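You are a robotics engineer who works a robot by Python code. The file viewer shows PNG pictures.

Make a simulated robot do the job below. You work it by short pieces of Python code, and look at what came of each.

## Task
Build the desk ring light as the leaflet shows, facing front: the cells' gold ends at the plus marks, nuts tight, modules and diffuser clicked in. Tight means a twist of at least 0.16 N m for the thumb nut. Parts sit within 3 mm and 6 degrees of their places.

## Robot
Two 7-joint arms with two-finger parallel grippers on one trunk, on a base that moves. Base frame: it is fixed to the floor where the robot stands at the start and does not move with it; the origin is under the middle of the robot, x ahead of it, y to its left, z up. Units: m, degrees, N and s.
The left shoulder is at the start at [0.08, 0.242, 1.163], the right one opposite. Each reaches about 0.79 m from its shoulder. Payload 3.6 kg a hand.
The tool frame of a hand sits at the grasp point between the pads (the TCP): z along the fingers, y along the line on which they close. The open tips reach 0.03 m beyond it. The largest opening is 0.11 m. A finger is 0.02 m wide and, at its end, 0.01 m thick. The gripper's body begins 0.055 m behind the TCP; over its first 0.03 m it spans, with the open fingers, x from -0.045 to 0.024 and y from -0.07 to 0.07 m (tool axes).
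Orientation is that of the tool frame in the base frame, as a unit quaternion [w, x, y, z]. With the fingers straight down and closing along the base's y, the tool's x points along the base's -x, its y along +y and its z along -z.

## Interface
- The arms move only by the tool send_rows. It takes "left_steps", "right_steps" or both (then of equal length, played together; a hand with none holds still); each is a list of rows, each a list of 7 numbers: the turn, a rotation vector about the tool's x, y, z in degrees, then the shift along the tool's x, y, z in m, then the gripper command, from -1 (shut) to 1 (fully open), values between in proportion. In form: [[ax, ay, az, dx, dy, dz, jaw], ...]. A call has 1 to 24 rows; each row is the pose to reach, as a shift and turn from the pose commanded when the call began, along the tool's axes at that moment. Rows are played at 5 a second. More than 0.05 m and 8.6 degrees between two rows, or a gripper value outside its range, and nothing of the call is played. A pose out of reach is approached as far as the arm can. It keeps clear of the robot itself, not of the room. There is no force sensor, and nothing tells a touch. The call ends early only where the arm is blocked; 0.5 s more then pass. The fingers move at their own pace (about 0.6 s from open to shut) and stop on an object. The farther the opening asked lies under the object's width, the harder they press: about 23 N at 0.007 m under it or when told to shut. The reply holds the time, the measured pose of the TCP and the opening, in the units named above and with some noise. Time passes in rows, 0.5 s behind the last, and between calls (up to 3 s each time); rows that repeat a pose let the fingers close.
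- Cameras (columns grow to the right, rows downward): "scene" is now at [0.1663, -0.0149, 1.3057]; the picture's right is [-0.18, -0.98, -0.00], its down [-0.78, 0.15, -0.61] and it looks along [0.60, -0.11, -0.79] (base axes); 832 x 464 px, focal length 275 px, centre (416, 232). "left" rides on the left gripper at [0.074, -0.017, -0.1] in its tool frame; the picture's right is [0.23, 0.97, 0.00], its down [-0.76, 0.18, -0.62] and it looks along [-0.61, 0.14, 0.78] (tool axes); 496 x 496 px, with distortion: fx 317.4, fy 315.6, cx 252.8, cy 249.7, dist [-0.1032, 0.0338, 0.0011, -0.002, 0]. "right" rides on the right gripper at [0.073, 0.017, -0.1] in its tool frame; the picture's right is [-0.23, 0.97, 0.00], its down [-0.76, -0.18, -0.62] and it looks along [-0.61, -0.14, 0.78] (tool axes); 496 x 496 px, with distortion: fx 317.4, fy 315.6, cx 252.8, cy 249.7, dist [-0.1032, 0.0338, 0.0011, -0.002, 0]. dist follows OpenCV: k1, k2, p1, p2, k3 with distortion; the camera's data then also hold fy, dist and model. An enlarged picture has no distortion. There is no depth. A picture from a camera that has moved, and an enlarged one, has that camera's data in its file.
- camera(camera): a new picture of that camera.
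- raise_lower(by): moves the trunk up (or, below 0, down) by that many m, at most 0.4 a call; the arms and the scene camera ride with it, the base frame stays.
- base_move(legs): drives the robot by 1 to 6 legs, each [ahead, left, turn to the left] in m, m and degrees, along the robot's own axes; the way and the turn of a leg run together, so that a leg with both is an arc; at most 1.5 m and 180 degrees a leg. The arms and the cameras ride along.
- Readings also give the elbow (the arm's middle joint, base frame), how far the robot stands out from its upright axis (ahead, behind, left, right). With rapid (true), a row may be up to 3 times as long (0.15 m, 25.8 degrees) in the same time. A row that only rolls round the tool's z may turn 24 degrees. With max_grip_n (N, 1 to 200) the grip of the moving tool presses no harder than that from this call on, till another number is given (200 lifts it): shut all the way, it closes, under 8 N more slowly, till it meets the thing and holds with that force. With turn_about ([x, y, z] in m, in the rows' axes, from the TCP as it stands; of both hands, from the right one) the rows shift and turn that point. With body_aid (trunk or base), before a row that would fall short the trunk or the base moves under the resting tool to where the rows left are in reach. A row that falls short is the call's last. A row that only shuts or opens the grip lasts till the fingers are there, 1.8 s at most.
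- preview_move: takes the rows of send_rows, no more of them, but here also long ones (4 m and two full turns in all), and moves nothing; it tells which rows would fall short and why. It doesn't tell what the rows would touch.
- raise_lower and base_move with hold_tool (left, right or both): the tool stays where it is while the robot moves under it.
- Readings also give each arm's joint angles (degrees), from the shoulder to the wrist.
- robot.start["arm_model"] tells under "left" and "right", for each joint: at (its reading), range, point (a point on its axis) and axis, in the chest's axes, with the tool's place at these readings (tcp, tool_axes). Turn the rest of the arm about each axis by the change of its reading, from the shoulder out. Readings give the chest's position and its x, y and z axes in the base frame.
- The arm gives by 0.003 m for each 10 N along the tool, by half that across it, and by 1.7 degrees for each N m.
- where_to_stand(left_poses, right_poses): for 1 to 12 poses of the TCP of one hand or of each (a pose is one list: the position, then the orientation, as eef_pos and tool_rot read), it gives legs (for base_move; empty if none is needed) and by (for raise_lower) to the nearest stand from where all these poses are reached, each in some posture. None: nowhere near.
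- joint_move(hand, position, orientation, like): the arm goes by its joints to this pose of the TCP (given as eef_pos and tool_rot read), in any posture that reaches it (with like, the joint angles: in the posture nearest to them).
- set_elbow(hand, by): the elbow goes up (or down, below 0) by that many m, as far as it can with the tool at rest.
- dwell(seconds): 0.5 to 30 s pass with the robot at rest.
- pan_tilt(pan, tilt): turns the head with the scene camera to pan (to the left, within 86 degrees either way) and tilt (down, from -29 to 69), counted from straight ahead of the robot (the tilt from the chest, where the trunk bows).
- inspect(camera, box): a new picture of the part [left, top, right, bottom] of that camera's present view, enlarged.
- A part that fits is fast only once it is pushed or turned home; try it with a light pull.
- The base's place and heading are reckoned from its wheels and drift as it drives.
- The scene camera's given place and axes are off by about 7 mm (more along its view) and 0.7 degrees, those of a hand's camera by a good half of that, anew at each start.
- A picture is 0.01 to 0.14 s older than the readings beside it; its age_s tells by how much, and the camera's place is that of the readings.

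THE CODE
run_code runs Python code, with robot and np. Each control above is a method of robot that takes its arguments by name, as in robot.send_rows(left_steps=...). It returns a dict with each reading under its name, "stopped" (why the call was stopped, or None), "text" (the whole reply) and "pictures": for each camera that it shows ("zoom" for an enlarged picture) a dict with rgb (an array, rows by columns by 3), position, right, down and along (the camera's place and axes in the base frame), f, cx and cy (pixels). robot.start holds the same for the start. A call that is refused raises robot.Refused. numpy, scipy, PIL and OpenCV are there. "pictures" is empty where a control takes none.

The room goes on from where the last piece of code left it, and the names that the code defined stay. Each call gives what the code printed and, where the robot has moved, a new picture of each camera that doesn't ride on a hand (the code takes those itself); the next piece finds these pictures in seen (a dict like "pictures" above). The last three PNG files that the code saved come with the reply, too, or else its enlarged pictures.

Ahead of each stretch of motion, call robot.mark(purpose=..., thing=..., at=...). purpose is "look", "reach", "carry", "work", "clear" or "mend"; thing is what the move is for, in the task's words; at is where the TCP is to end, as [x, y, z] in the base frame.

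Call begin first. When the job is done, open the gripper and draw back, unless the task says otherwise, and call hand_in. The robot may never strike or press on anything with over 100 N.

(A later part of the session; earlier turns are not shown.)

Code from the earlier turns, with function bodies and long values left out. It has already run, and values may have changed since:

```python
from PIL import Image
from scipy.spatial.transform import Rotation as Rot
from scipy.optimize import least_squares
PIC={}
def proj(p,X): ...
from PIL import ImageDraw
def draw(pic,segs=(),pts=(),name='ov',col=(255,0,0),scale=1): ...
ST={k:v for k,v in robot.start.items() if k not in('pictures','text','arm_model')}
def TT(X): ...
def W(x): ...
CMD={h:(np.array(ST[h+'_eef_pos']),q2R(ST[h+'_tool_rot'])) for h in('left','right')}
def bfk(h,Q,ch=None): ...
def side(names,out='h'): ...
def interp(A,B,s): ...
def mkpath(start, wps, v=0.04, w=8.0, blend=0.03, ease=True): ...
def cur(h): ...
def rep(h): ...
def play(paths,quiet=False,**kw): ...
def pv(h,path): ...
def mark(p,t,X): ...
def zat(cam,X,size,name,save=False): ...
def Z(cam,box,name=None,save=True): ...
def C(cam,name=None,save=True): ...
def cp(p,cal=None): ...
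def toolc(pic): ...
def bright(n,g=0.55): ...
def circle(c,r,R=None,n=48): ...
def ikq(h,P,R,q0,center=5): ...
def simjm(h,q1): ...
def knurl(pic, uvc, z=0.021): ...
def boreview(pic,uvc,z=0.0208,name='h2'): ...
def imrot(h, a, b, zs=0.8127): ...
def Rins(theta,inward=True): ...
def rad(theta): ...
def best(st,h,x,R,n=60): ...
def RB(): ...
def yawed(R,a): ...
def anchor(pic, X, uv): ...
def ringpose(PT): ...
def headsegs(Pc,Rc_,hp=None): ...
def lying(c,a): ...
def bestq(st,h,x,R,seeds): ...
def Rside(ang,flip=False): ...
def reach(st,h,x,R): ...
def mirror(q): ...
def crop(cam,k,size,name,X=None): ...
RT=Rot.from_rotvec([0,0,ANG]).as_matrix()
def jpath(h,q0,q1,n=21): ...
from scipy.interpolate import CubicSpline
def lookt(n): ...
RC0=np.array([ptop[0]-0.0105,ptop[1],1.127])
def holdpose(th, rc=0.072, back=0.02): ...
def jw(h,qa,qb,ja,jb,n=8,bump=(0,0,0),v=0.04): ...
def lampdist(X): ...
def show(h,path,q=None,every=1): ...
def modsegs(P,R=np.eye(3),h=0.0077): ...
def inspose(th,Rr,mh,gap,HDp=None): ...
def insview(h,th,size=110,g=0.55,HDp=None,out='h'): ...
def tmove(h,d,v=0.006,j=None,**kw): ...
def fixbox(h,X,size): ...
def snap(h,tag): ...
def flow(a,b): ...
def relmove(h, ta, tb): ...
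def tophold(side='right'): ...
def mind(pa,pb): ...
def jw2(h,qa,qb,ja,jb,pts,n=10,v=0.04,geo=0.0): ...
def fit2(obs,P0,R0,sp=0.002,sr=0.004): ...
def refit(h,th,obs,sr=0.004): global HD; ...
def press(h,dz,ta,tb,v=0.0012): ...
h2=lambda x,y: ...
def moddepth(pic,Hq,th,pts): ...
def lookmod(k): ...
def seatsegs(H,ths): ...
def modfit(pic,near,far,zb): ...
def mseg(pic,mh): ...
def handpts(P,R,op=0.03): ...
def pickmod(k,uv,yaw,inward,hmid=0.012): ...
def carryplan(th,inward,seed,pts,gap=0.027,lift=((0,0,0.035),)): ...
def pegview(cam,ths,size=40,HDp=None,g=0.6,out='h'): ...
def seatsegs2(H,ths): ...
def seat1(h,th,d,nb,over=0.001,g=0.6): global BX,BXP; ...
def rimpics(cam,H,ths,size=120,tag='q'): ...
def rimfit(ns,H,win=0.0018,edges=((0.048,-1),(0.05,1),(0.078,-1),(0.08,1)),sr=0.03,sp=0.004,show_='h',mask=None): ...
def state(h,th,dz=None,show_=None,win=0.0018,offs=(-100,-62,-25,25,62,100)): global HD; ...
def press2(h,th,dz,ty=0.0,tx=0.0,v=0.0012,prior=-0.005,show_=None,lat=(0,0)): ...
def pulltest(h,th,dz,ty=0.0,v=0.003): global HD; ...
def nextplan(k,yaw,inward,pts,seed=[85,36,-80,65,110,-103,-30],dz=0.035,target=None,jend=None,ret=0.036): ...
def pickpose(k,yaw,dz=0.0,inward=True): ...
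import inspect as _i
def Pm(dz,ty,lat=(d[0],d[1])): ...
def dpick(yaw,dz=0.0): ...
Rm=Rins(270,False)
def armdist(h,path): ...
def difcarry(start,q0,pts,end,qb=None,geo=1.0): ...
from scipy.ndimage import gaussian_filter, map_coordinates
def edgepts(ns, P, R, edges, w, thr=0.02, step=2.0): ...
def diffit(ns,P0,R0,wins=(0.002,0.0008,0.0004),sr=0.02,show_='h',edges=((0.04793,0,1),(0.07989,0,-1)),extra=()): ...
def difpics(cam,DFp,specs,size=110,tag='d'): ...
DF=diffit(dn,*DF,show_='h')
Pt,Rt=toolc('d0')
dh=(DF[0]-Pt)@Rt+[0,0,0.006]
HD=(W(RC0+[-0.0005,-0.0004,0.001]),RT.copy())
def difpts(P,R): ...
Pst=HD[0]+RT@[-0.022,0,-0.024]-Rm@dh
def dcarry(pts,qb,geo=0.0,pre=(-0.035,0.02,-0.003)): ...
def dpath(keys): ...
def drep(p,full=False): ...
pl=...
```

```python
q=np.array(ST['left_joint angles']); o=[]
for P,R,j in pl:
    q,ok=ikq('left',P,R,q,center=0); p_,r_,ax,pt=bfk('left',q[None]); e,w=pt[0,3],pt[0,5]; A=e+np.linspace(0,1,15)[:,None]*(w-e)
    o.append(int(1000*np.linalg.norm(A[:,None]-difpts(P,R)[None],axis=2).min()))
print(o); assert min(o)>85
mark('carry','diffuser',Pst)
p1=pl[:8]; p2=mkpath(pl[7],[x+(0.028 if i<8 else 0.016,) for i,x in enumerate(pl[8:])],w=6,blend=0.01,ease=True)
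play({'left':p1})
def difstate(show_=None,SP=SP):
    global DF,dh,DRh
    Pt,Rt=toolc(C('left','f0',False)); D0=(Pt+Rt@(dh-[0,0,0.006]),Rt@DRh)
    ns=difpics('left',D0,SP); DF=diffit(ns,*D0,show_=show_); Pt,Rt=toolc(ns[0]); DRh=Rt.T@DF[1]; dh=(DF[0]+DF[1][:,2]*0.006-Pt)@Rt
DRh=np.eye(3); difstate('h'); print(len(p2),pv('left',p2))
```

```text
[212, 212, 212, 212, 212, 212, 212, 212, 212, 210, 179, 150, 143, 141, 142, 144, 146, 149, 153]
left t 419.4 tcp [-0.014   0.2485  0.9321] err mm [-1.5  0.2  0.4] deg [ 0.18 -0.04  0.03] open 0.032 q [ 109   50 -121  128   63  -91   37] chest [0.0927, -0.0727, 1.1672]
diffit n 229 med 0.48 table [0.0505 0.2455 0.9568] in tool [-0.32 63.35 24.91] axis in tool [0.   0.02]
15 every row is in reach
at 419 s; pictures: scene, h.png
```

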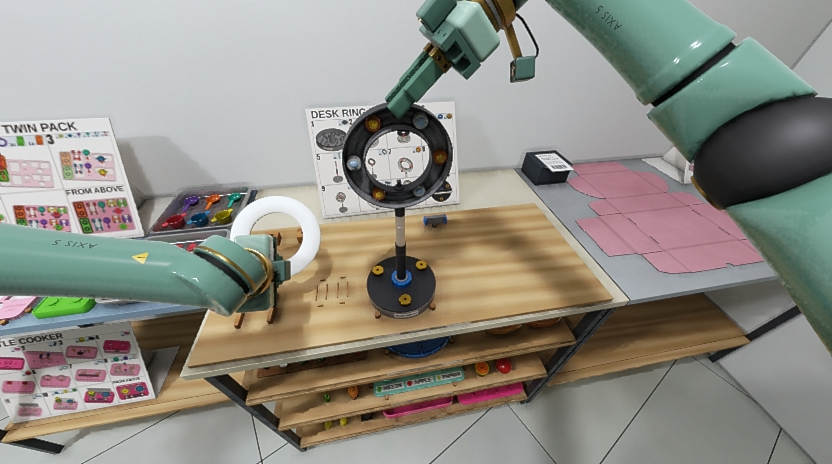

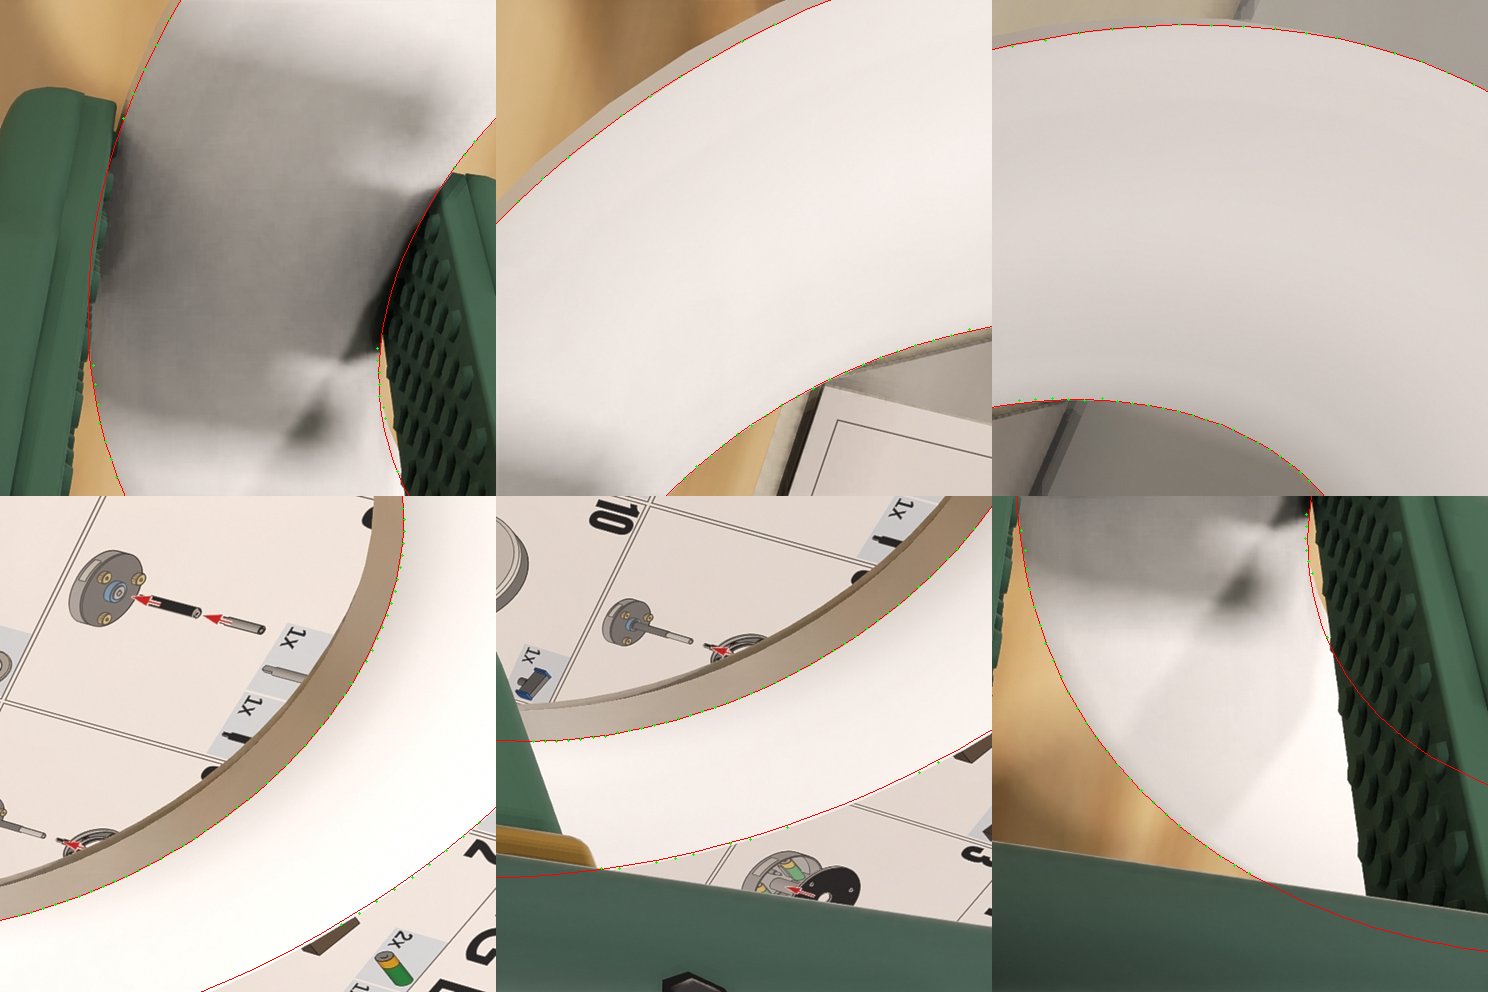

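```python
play({'left':p2})
difstate('h2')
C('left','l0',False); C('right','r0',False)
S=headsegs(*HD); Sd=circle(DF[0]+DF[1][:,2]*0.006,0.08,DF[1],96)+circle(DF[0]+DF[1][:,2]*0.006,0.048,DF[1],96)
side([draw('l0',S,name=None,scale=2),draw('r0',S+Sd,name=None,scale=2)])
```

```text
left t 422.7 tcp [-0.0701  0.0142  1.0413] err mm [0.2 0.5 0.6] deg [ 0.01 -0.11  0.17] open 0.0317 q [ 122  -12 -130  115   97 -151  118] chest [0.0922, -0.075, 1.166]
diffit n 38 med 0.38 table [-0.0464  0.0145  1.1043] in tool [ 0.59 62.78 23.6 ] axis in tool [ 0.06 -0.49]
at 423 s; pictures: scene, h2.png, h.png
```

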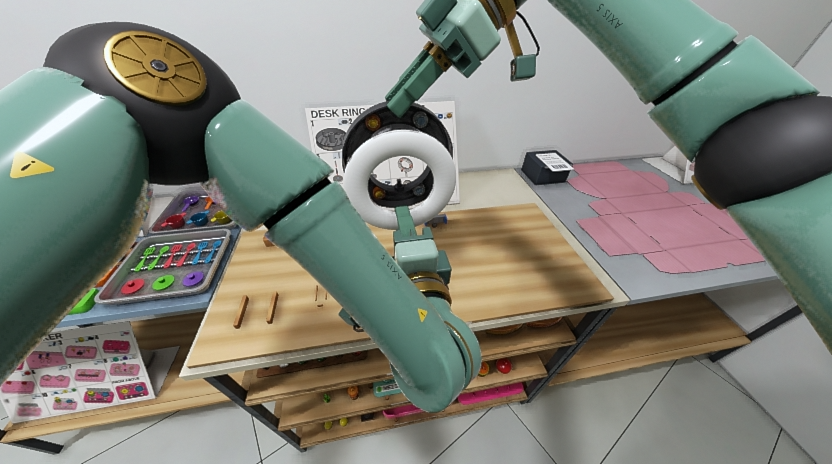

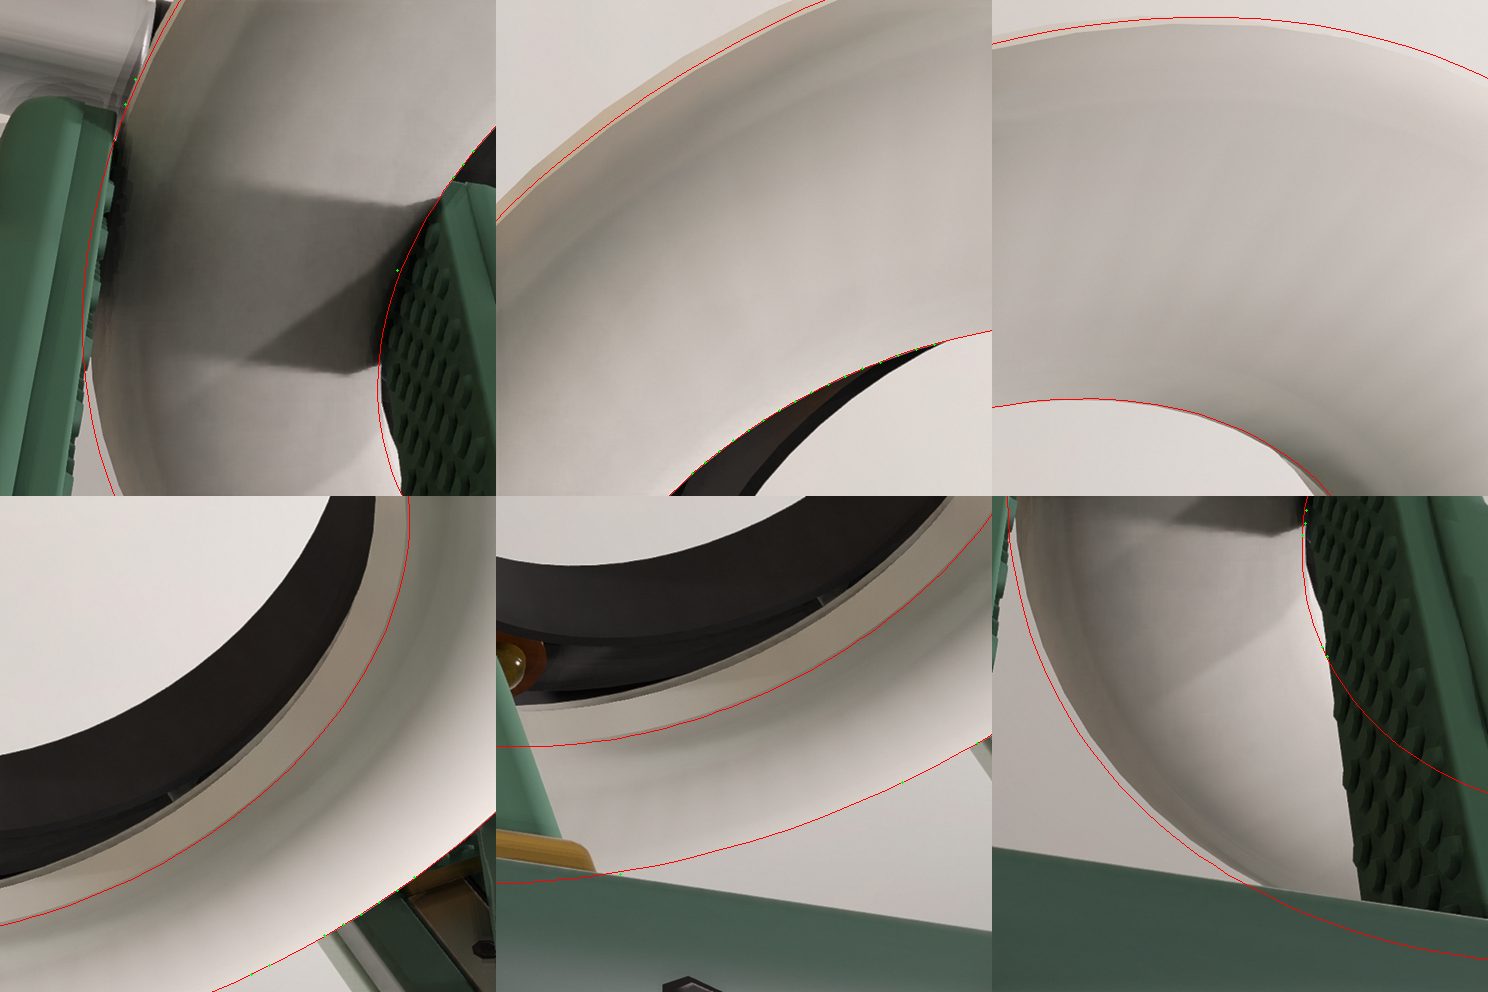

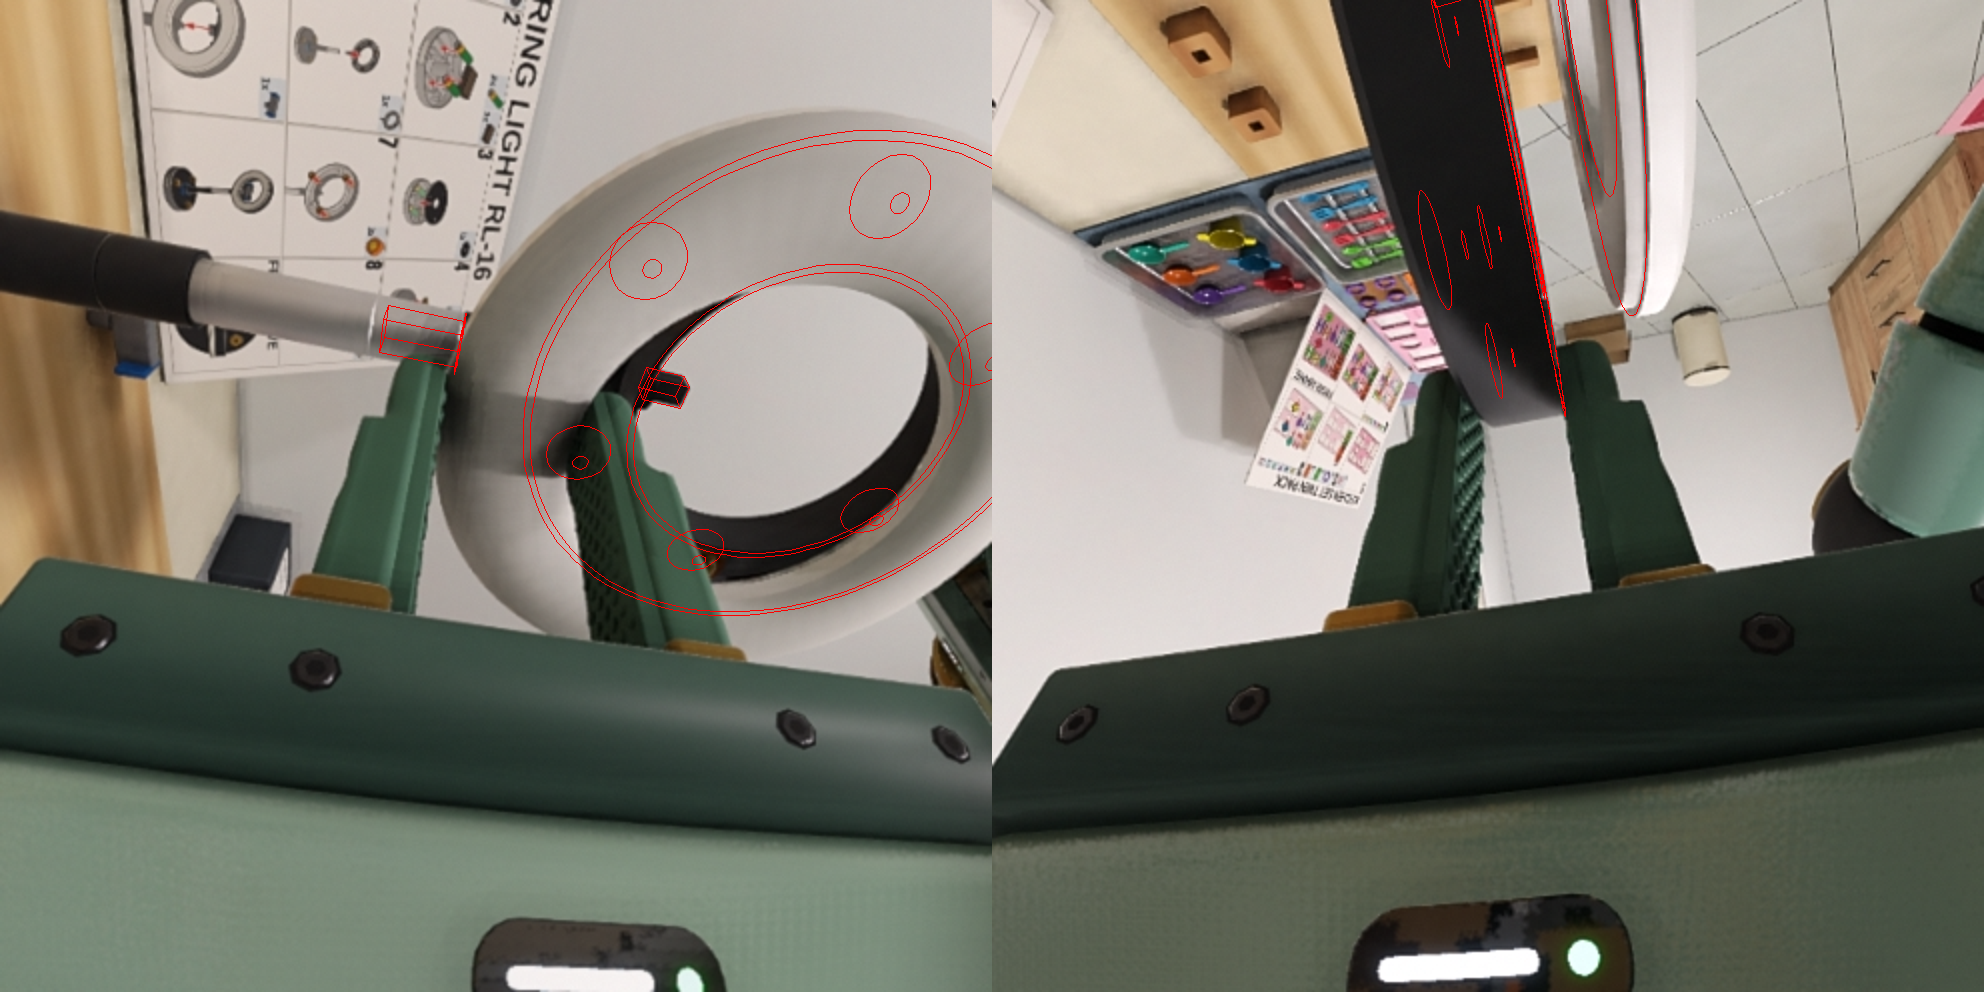

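```python
dh=np.array([-0.00032,0.06335,0.03091]); DRh=np.eye(3)
Z('right',[270,70,370,170],'e0',False); Z('right',[255,0,355,100],'e1',False)
side([np.array(Image.fromarray(PIC[n]['rgb']).resize((992,992),Image.BICUBIC)) for n in('e0','e1')])
Z('scene',[290,95,510,235],'e2',False); Image.fromarray(bright('e2',0.7)).resize((1664,928),Image.BICUBIC).save('h2.png')
```

```text
at 423 s; pictures: h.png, h2.png
```

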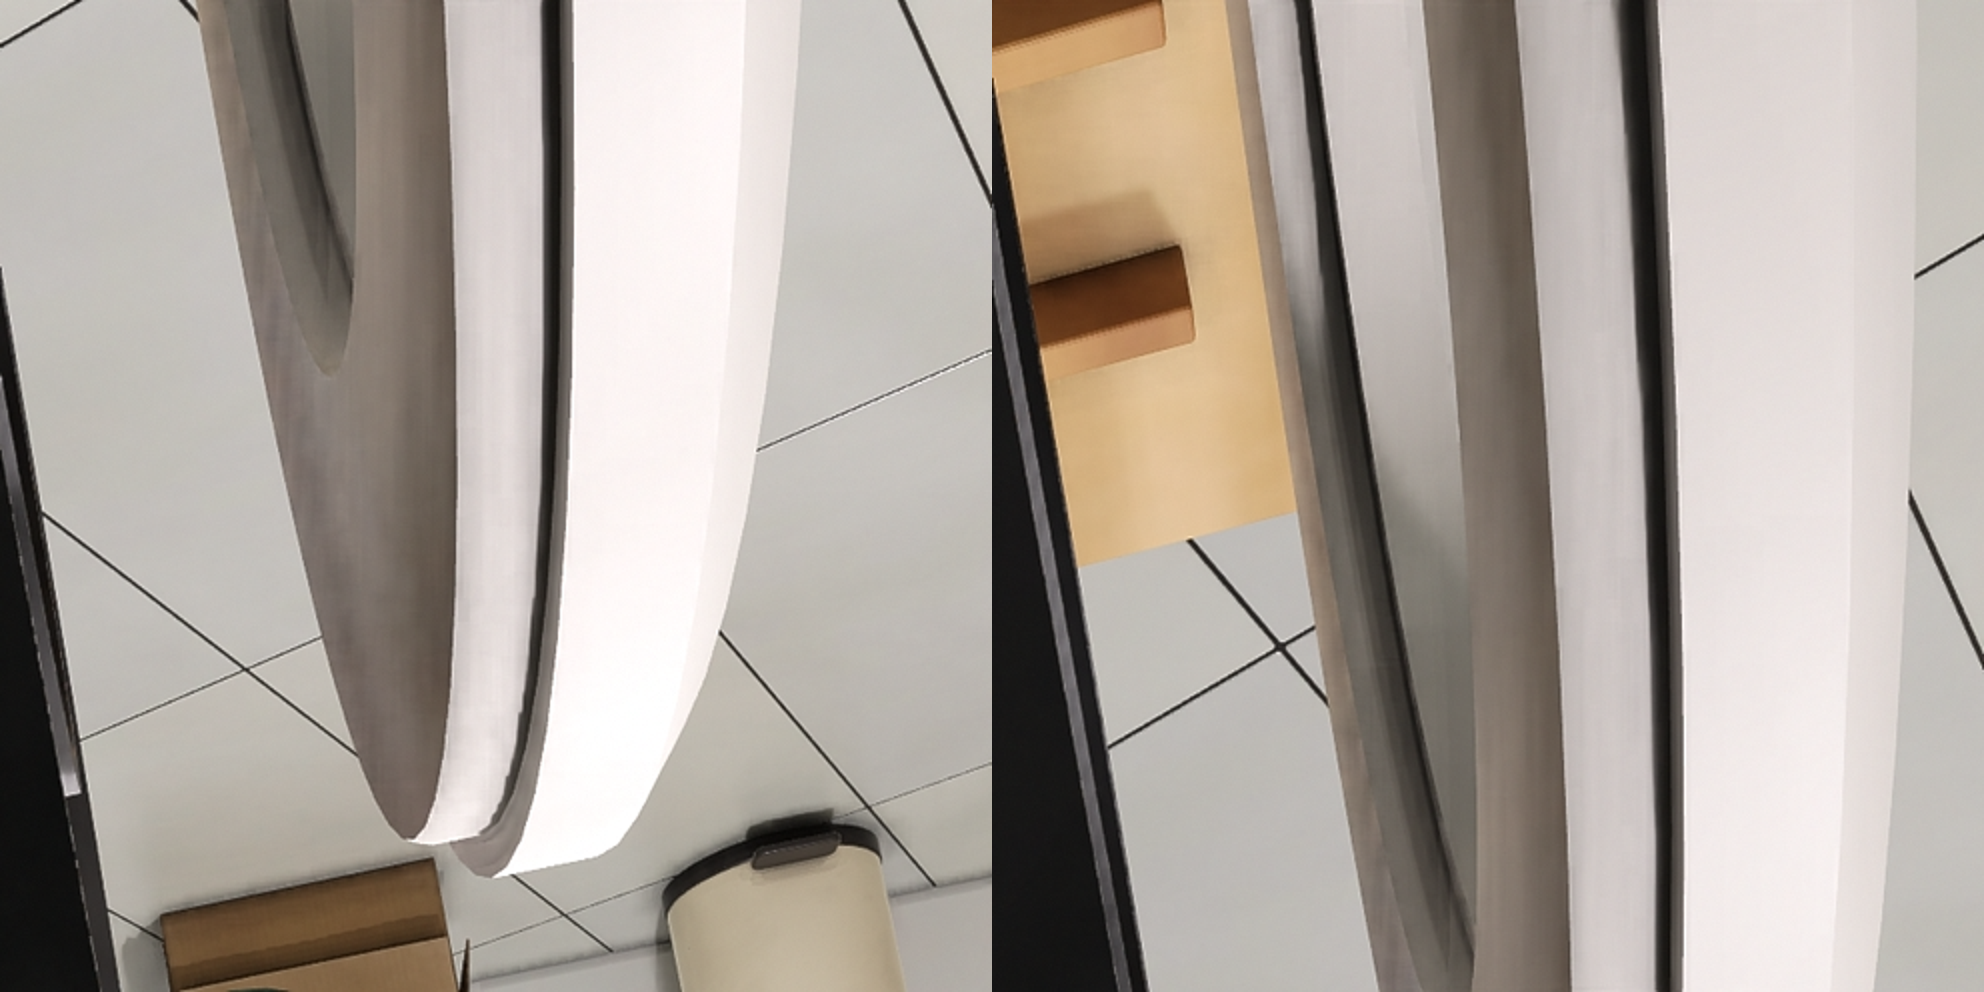

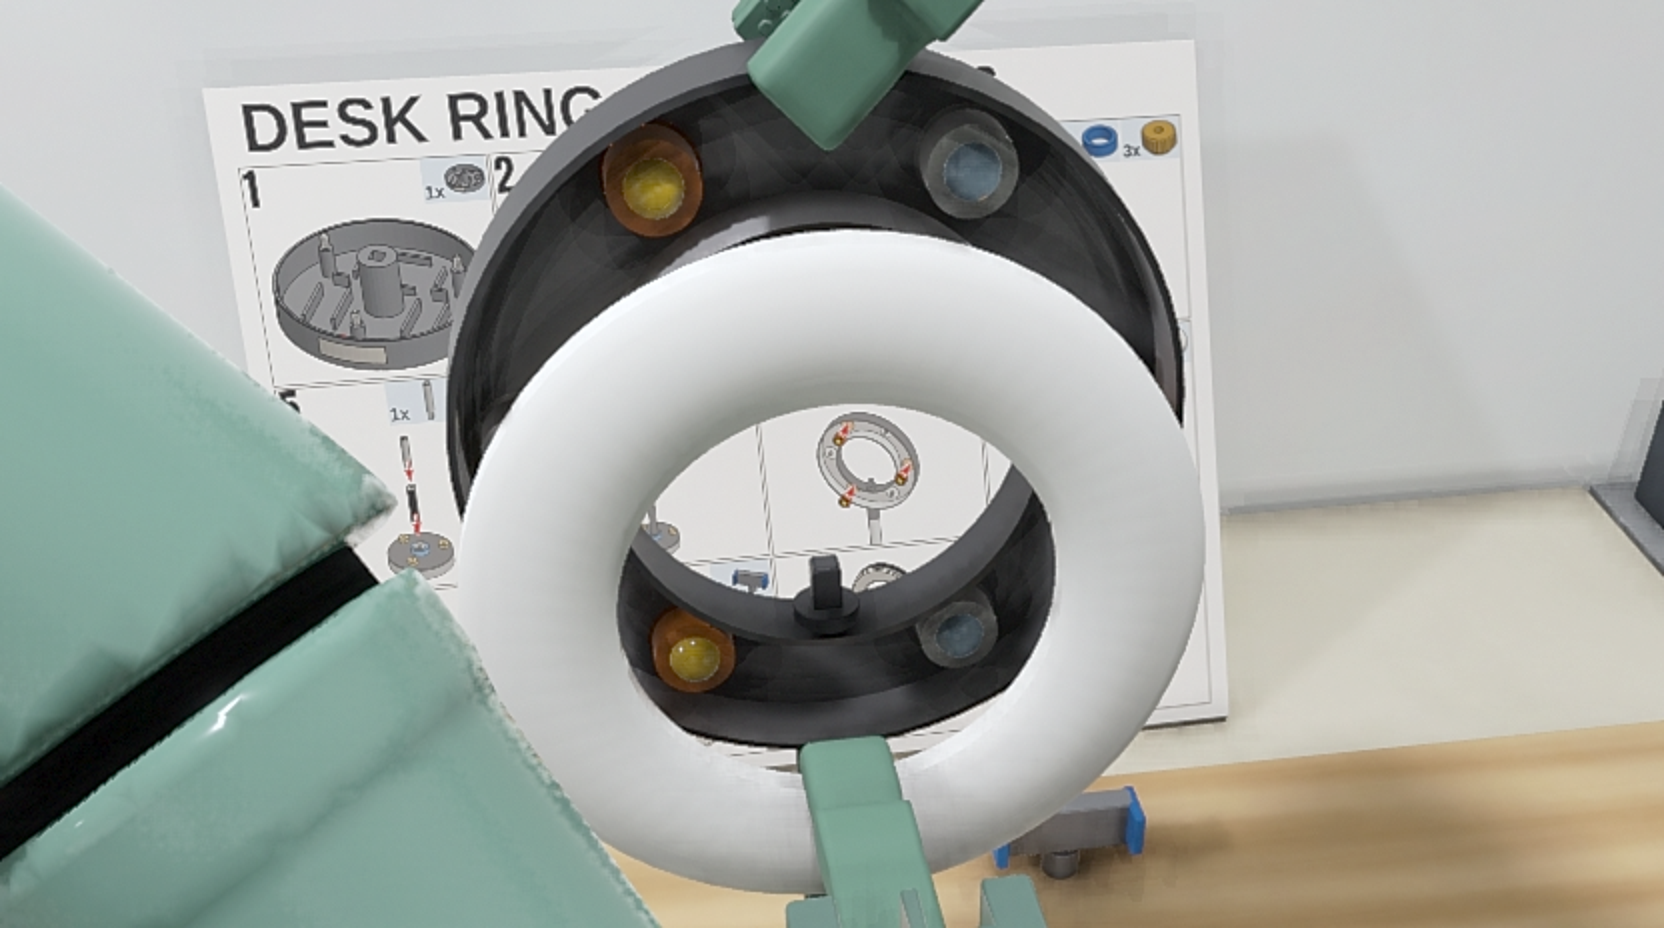

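```python
RZ=np.array([[0,0,1.],[1,0,0],[0,1,0]])   # ring frame with z along the axis: columns y,z,x
SH=dict(Ld=0.0035,Lo=0.0777,Li=0.0503,dome=0.0025)
K_=1-0.00143
def circs(): return [(0,0.048,0),(0,0.05,0),(0,0.078,0),(0,0.08,0),(0,0.048,0.0205),(1,0.048,-0.006),(1,0.08,-0.006),(1,0.048,0),(1,0.08,0),(1,SH['Lo'],SH['Ld']),(1,SH['Li'],SH['Ld'])]
def inside(b,l,e=0.00012):
    r=np.hypot(l[...,0],l[...,1]); z=l[...,2]; an=(r>0.048+e)&(r<0.08-e*2)
    if b==0: return an&(z>e)&(z<0.0205-e)
    return (an&(z<-e)&(z>-0.006+e-SH['dome']*(1-((r-0.064)/0.016)**2)))|((r>SH['Li']+e)&(r<SH['Lo']-e*2)&(z>=-e)&(z<SH['Ld']-e))
def visible(X,o,B):
    D=o-X; D/=np.linalg.norm(D,axis=1)[:,None]; t=np.r_[np.arange(0.0003,0.02,0.0004),np.arange(0.02,0.13,0.001)]; Y=X[:,None]+D[:,None]*t[None,:,None]
    return ~(inside(0,(Y-B[0][0])@B[0][1])|inside(1,(Y-B[1][0])@B[1][1])).any(1)
def vispts(n,B,off,step=2.0):
    p=cp(n); Hh,Ww=p['rgb'].shape[:2]; a=np.radians(np.arange(0,360,step)+0.7); E=np.c_[np.cos(a),np.sin(a),0*a]; out=[]
    for ci,(b,r,z) in enumerate(circs()):
        X=B[b][0]+(E*r*K_+[0,0,z])@B[b][1].T; Tn=np.c_[-np.sin(a),np.cos(a),0*a]@B[b][1].T
        fr=(X+off-p['position'])@p['along']>0.03; U=proj(p,X+off); ok=fr&(U[:,0]>8)&(U[:,0]<Ww-8)&(U[:,1]>8)&(U[:,1]<Hh-8)
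        if not ok.any(): continue
        X,Tn,U,aa=X[ok],Tn[ok],U[ok],a[ok]; v=visible(X,p['position']-off,B); X,Tn,U,aa=X[v],Tn[v],U[v],aa[v]
        if not len(X): continue
        T2=proj(p,X+off+Tn*0.0002)-U; T2/=np.linalg.norm(T2,axis=1)[:,None]; sc=p['f']/((X-p['position'])@p['along'])
        out+=[(ci,aa[i],U[i],np.array([-T2[i,1],T2[i,0]]),sc[i]) for i in range(len(X))]
    return out
def jointfit(ns,B0,wins=(0.0012,0.0006,0.0003),shape=False,show_='h',sp=(0.003,0.003),sr=(0.03,0.01),so=0.0007,skip=(),cols=3,thr=0.012,g=0.6):
    cams=sorted({PIC[n]['cam'] for n in ns}); x=np.zeros(13+3*len(cams)); S0=dict(SH); G={}
    for n in ns:
        im=PIC[n]['rgb'].astype(float); G[n]=([gaussian_filter(np.log(im[...,c]+15),1.0) for c in range(3)],gaussian_filter(((im[...,1]-im[...,0])/(im[...,1]+8)),1.0))
    def unpack(x):
        B=[(B0[b][0]+x[5*b:5*b+3],B0[b][1]@Rot.from_rotvec([x[5*b+3],x[5*b+4],0]).as_matrix()) for b in(0,1)]
        for i,k in enumerate(('Ld','Lo','Li')): SH[k]=S0[k]+x[10+i]
        return B,{c:x[13+3*i:16+3*i] for i,c in enumerate(cams)}
    for w in wins:
        B,OF=unpack(x); OB={}
        for n in ns:
            Gs,gr=G[n]; Hh,Ww=gr.shape; L=[]
            for ci,a,u,nr,sc in vispts(n,B,OF[PIC[n]['cam']]):
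                if (PIC[n]['cam'],ci) in skip: continue
                wp=max(w*sc,2.0); t=np.linspace(-wp,wp,31); U=u+np.outer(t,nr)
                if (U<1).any() or (U[:,0]>Ww-2).any() or (U[:,1]>Hh-2).any() or map_coordinates(gr,U.T[::-1],order=1).max()>0.12: continue
                df=np.sqrt(sum(np.gradient(map_coordinates(gg,U.T[::-1],order=3,prefilter=False))**2 for gg in Gs)/3)/(t[1]-t[0])
                pk=[i for i in range(1,30) if df[i]>thr and df[i]>=df[i-1] and df[i]>=df[i+1]]
                if not pk: continue
                i=max(pk,key=lambda i:np.sqrt(df[i])*np.exp(-(t[i]/wp)**2)); L.append((ci,a,U[i],nr,sc,min(df[i]/0.05,1)))
            if L: OB[n]=[np.array([l[k] for l in L]) for k in range(6)]
        def res(x):
            B,OF=unpack(x); Cc=np.array(circs()); out=[]
            for n,(ci,a,U,nr,sc,wt) in OB.items():
                b=Cc[ci,0]; l=np.c_[Cc[ci,1]*K_*np.cos(a),Cc[ci,1]*K_*np.sin(a),Cc[ci,2]]; X=np.where(b[:,None]==0,B[0][0]+l@B[0][1].T,B[1][0]+l@B[1][1].T)
                out.append(wt*((proj(cp(n),X+OF[PIC[n]['cam']])-U)*nr).sum(1)/np.hypot(sc*0.00008,0.4))
            return np.r_[np.concatenate(out),x[:3]/sp[0],x[3:5]/sr[0],x[5:8]/sp[1],x[8:10]/sr[1],x[10:13]/(0.001 if shape else 1e-6),x[13:]/so]
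        s=least_squares(res,x,x_scale=0.001,loss='cauchy',f_scale=1.5); x=s.x
    B,OF=unpack(x); N=sum(len(v[0]) for v in OB.values())
    print('n',N,'med',np.median(np.abs(s.fun[:N])).round(2),'offs',{c:(RT.T@OF[c]*1000).round(1).tolist() for c in cams},{k:round(v*1000,2) for k,v in SH.items()} if shape else '')
    ax=lambda R:np.degrees((RT.T@R[:,2])[1:]).round(2)
    l=(B[1][0]-B[0][0])@B[0][1]
    print('ring',((TT(B[0][0])-RC0)*1000).round(2),'axis(y,z)',ax(B[0][1]),'| diffuser-ring (left,up,back) mm',(l*1000).round(2),'rel tilt',np.degrees(B[1][1][:,2]@B[0][1][:,:2]).round(2))
    if show_:
        ims=[]
        for n in ns:
            im=Image.fromarray(bright(n,g)); dr=ImageDraw.Draw(im)
            for ci,a,u,nr,sc in vispts(n,B,OF[PIC[n]['cam']],0.5): dr.point(tuple(u.round()),fill=(255,0,0) if circs()[ci][0]==0 else (0,0,255))
            if n in OB:
                for u in OB[n][2]: dr.ellipse([u[0]-1,u[1]-1,u[0]+1,u[1]+1],fill=(0,255,0))
            ims.append(np.array(im))
        rows=[];row=[]
        for i in ims:
            if row and sum(k.shape[1] for k in row)+i.shape[1]>1990: rows.append(row); row=[]
            row.append(np.pad(i,((0,496-i.shape[0]),(0,0),(0,0))))
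        rows.append(row); rows=[np.hstack(r) for r in rows]; Wm=max(r.shape[1] for r in rows)
        Image.fromarray(np.vstack([np.pad(r,((0,0),(0,Wm-r.shape[1]),(0,0))) for r in rows])).save(show_+'.png')
    return B,OF
def Bprior():
    Pt,Rt=toolc(C('left','f0',False)); return [(HD[0],HD[1]@RZ),(Pt+Rt@dh,Rt@DRh)]
def jpics(B):
    ns=[]
    for k,(a,r) in enumerate([(165,0.064),(110,0.064),(10,0.048),(-45,0.048)]):
        zat('left',B[1][0]+B[1][1]@np.array([r*np.sin(np.radians(a)),r*np.cos(np.radians(a)),0]),130,f'jl{k}'); ns.append(f'jl{k}')
    mid=(B[0][0]+B[1][0])/2
    zat('right',mid+RT@(rad(20)*0.075),130,'jr0'); zat('right',mid+RT@(rad(65)*0.08),130,'jr1'); ns+=['jr0','jr1']
    for k,(y,z) in enumerate([(0,0.055),(0,-0.045)]): zat('scene',mid+RT@[0,y,z],72,f'js{k}'); ns.append(f'js{k}')
    return ns
B=Bprior(); jn=jpics(B); B,OF=jointfit(jn,B,shape=True,wins=(0.0015,0.001,0.0006,0.0003))
```

```text
n 2363 med 0.47 offs {'left': [0.2, -0.4, -0.0], 'right': [-1.3, 6.9, -3.3], 'scene': [-1.6, -0.1, 0.4]} {'Ld': np.float64(3.3), 'Lo': np.float64(77.33), 'Li': np.float64(50.15), 'dome': 2.5}
ring [ 0.2  -0.03  0.82] axis(y,z) [-0.04 -0.16] | diffuser-ring (left,up,back) mm [  1.05 -22.85 -21.96] rel tilt [0.18 0.24]
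at 423 s; pictures: h.png
```

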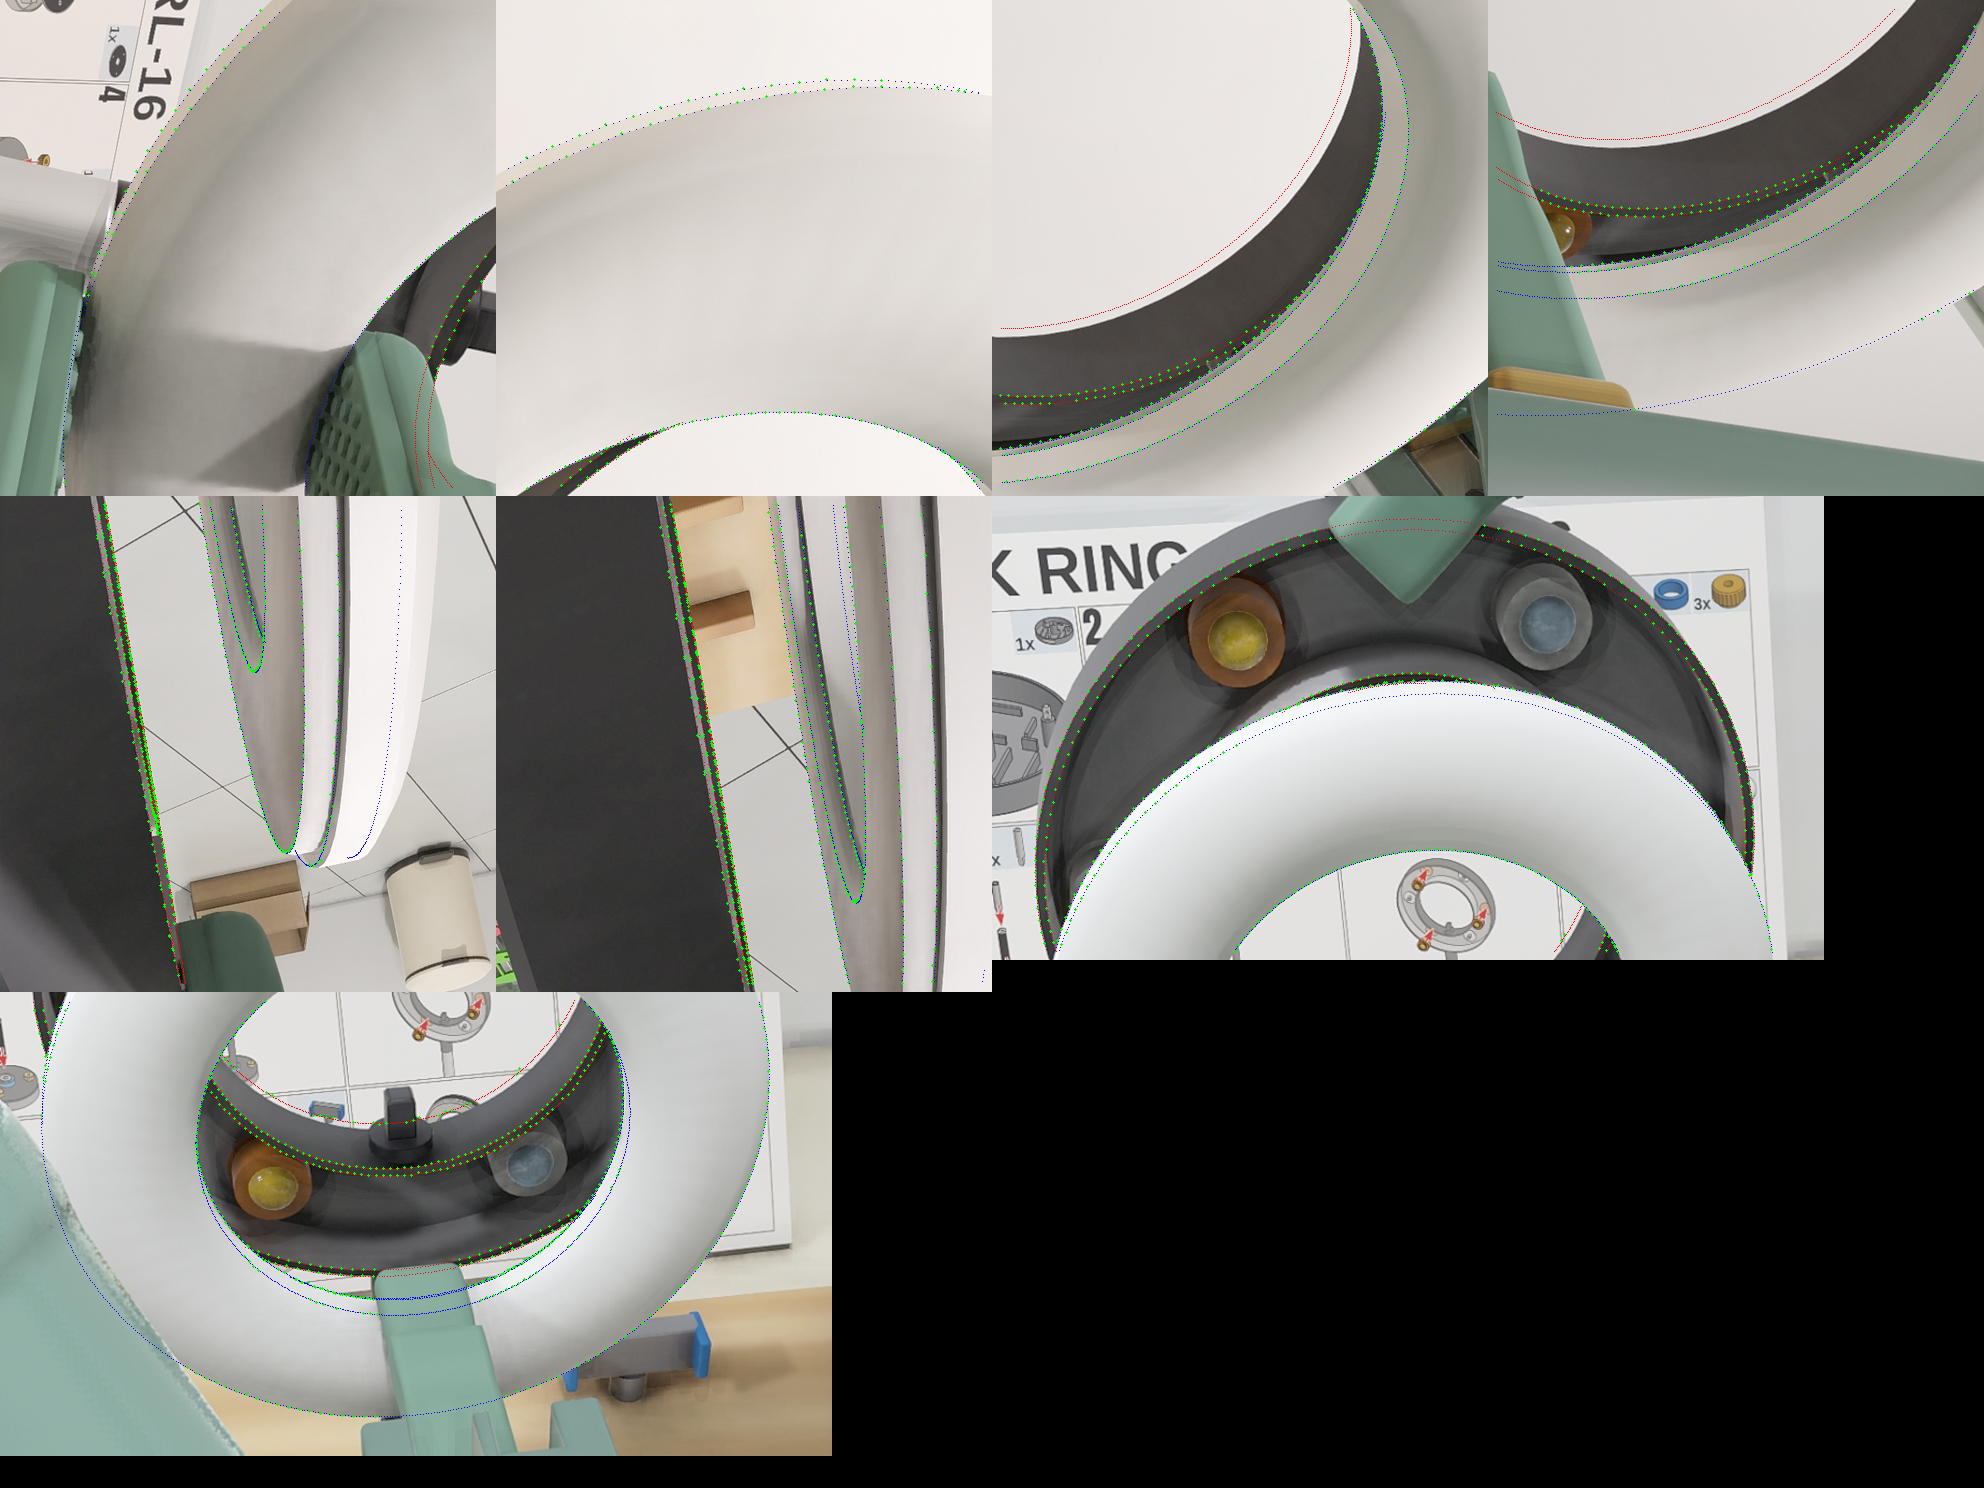

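```python
src=_i.getsource(jointfit).replace("return np.r_[np.concatenate(out),x[:3]/sp[0],x[3:5]/sr[0],x[5:8]/sp[1],x[8:10]/sr[1],x[10:13]/(0.001 if shape else 1e-6),x[13:]/so]","return np.r_[np.concatenate(out),np.tile(np.r_[x[:3]/sp[0],x[3:5]/sr[0],x[5:8]/sp[1],x[8:10]/sr[1],x[10:14]/(0.001 if shape else 1e-6),x[14:]/so]/4,100)]").replace("13+3*","14+3*").replace("16+3*","17+3*").replace("('Ld','Lo','Li')","('Ld','Lo','Li','bk')").replace("round(v*1000,2)","float(round(v*1000,2))")
exec(src); JSRC=src
SH=dict(Ld=0.004,Lo=0.0772,Li=0.0508,dome=0.003,bk=0.0185)
def circs(): return [(0,0.048,0),(0,0.05,0),(0,0.078,0),(0,0.08,0),(0,0.048,SH['bk']),(1,0.048,-0.006),(1,0.08,-0.006),(1,0.048,0),(1,0.08,0),(1,SH['Lo'],SH['Ld']),(1,SH['Li'],SH['Ld'])]
def inside(b,l,e=0.00012):
    r=np.hypot(l[...,0],l[...,1]); z=l[...,2]; an=(r>0.048+e)&(r<0.08-e*2)
    if b==0: return an&(z>e)&(z<SH['bk']-e)
    return (an&(z<-e)&(z>-0.006+e-SH['dome']*(1-((r-0.064)/0.016)**2)))|((r>SH['Li']+e)&(r<SH['Lo']-e*2)&(z>=-e)&(z<SH['Ld']-e))
SKIP=[('right',0),('right',1),('right',2),('right',7)]
B0=[B[0],(B[1][0],B[1][1])]
B,OF=jointfit(jn,B0,shape=True,wins=(0.001,0.0006,0.0004,0.0003),skip=SKIP)
```

```text
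n 1801 med 0.28 offs {'left': [0.6, 0.0, -0.5], 'right': [0.5, -0.4, 0.5], 'scene': [-1.2, 0.3, 0.0]} {'Ld': 4.32, 'Lo': 77.5, 'Li': 51.22, 'dome': 3.0, 'bk': 17.87}
ring [-0.21 -0.45  1.2 ] axis(y,z) [ 0.01 -0.13] | diffuser-ring (left,up,back) mm [  1.06 -22.83 -22.  ] rel tilt [0.19 0.16]
at 423 s; pictures: h.png
```

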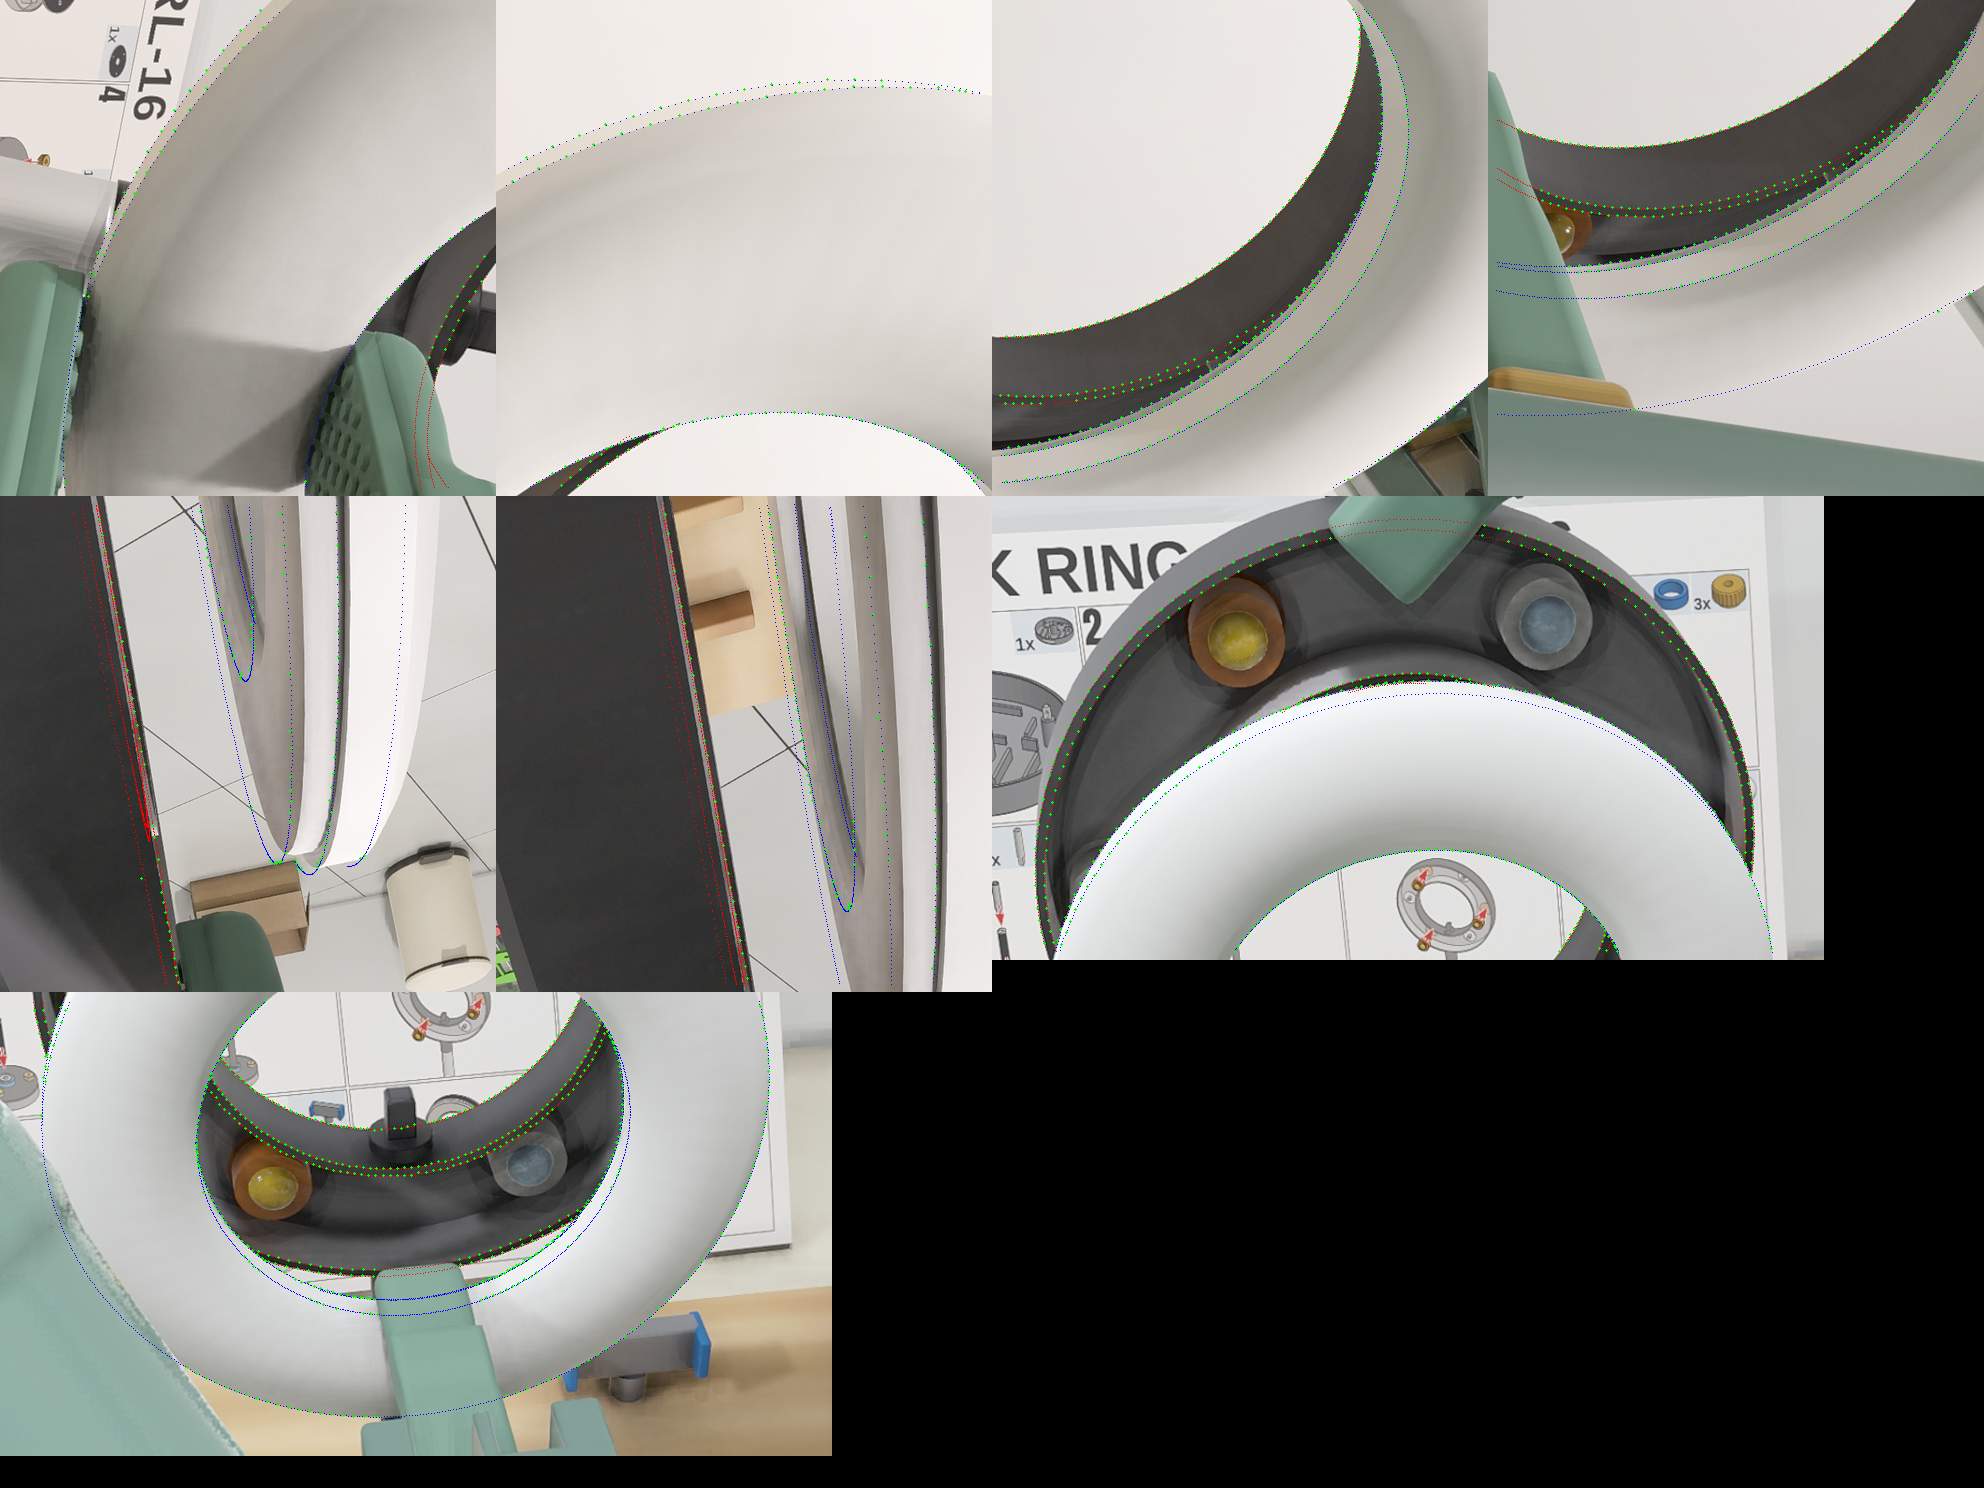

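```python
SH.update(Ld=0.004,Lo=0.0772,Li=0.0508,bk=0.0179)
sh=RT@[-0.0006,0,0]
Bs=[(B[0][0]+RT@[-0.0001,0,0],B[0][1]),(B[1][0]+RT@[-0.0008,0,0],B[1][1])]
B2,OF2=jointfit(['jr0','jr1','e0','e1'],Bs,shape=True,wins=(0.0005,0.0004,0.0003),skip=SKIP+[('right',4)],sp=(0.0005,0.0008),sr=(0.002,0.002),so=0.001,g=0.9)
```

```text
n 699 med 0.19 offs {'right': [0.3, -0.3, -0.2]} {'Ld': 3.96, 'Lo': 76.98, 'Li': 51.1, 'dome': 3.0, 'bk': 17.9}
ring [-0.13 -0.44  1.22] axis(y,z) [0.01 0.02] | diffuser-ring (left,up,back) mm [  0.86 -22.93 -23.21] rel tilt [ 0.18 -0.01]
at 423 s; pictures: h.png
```

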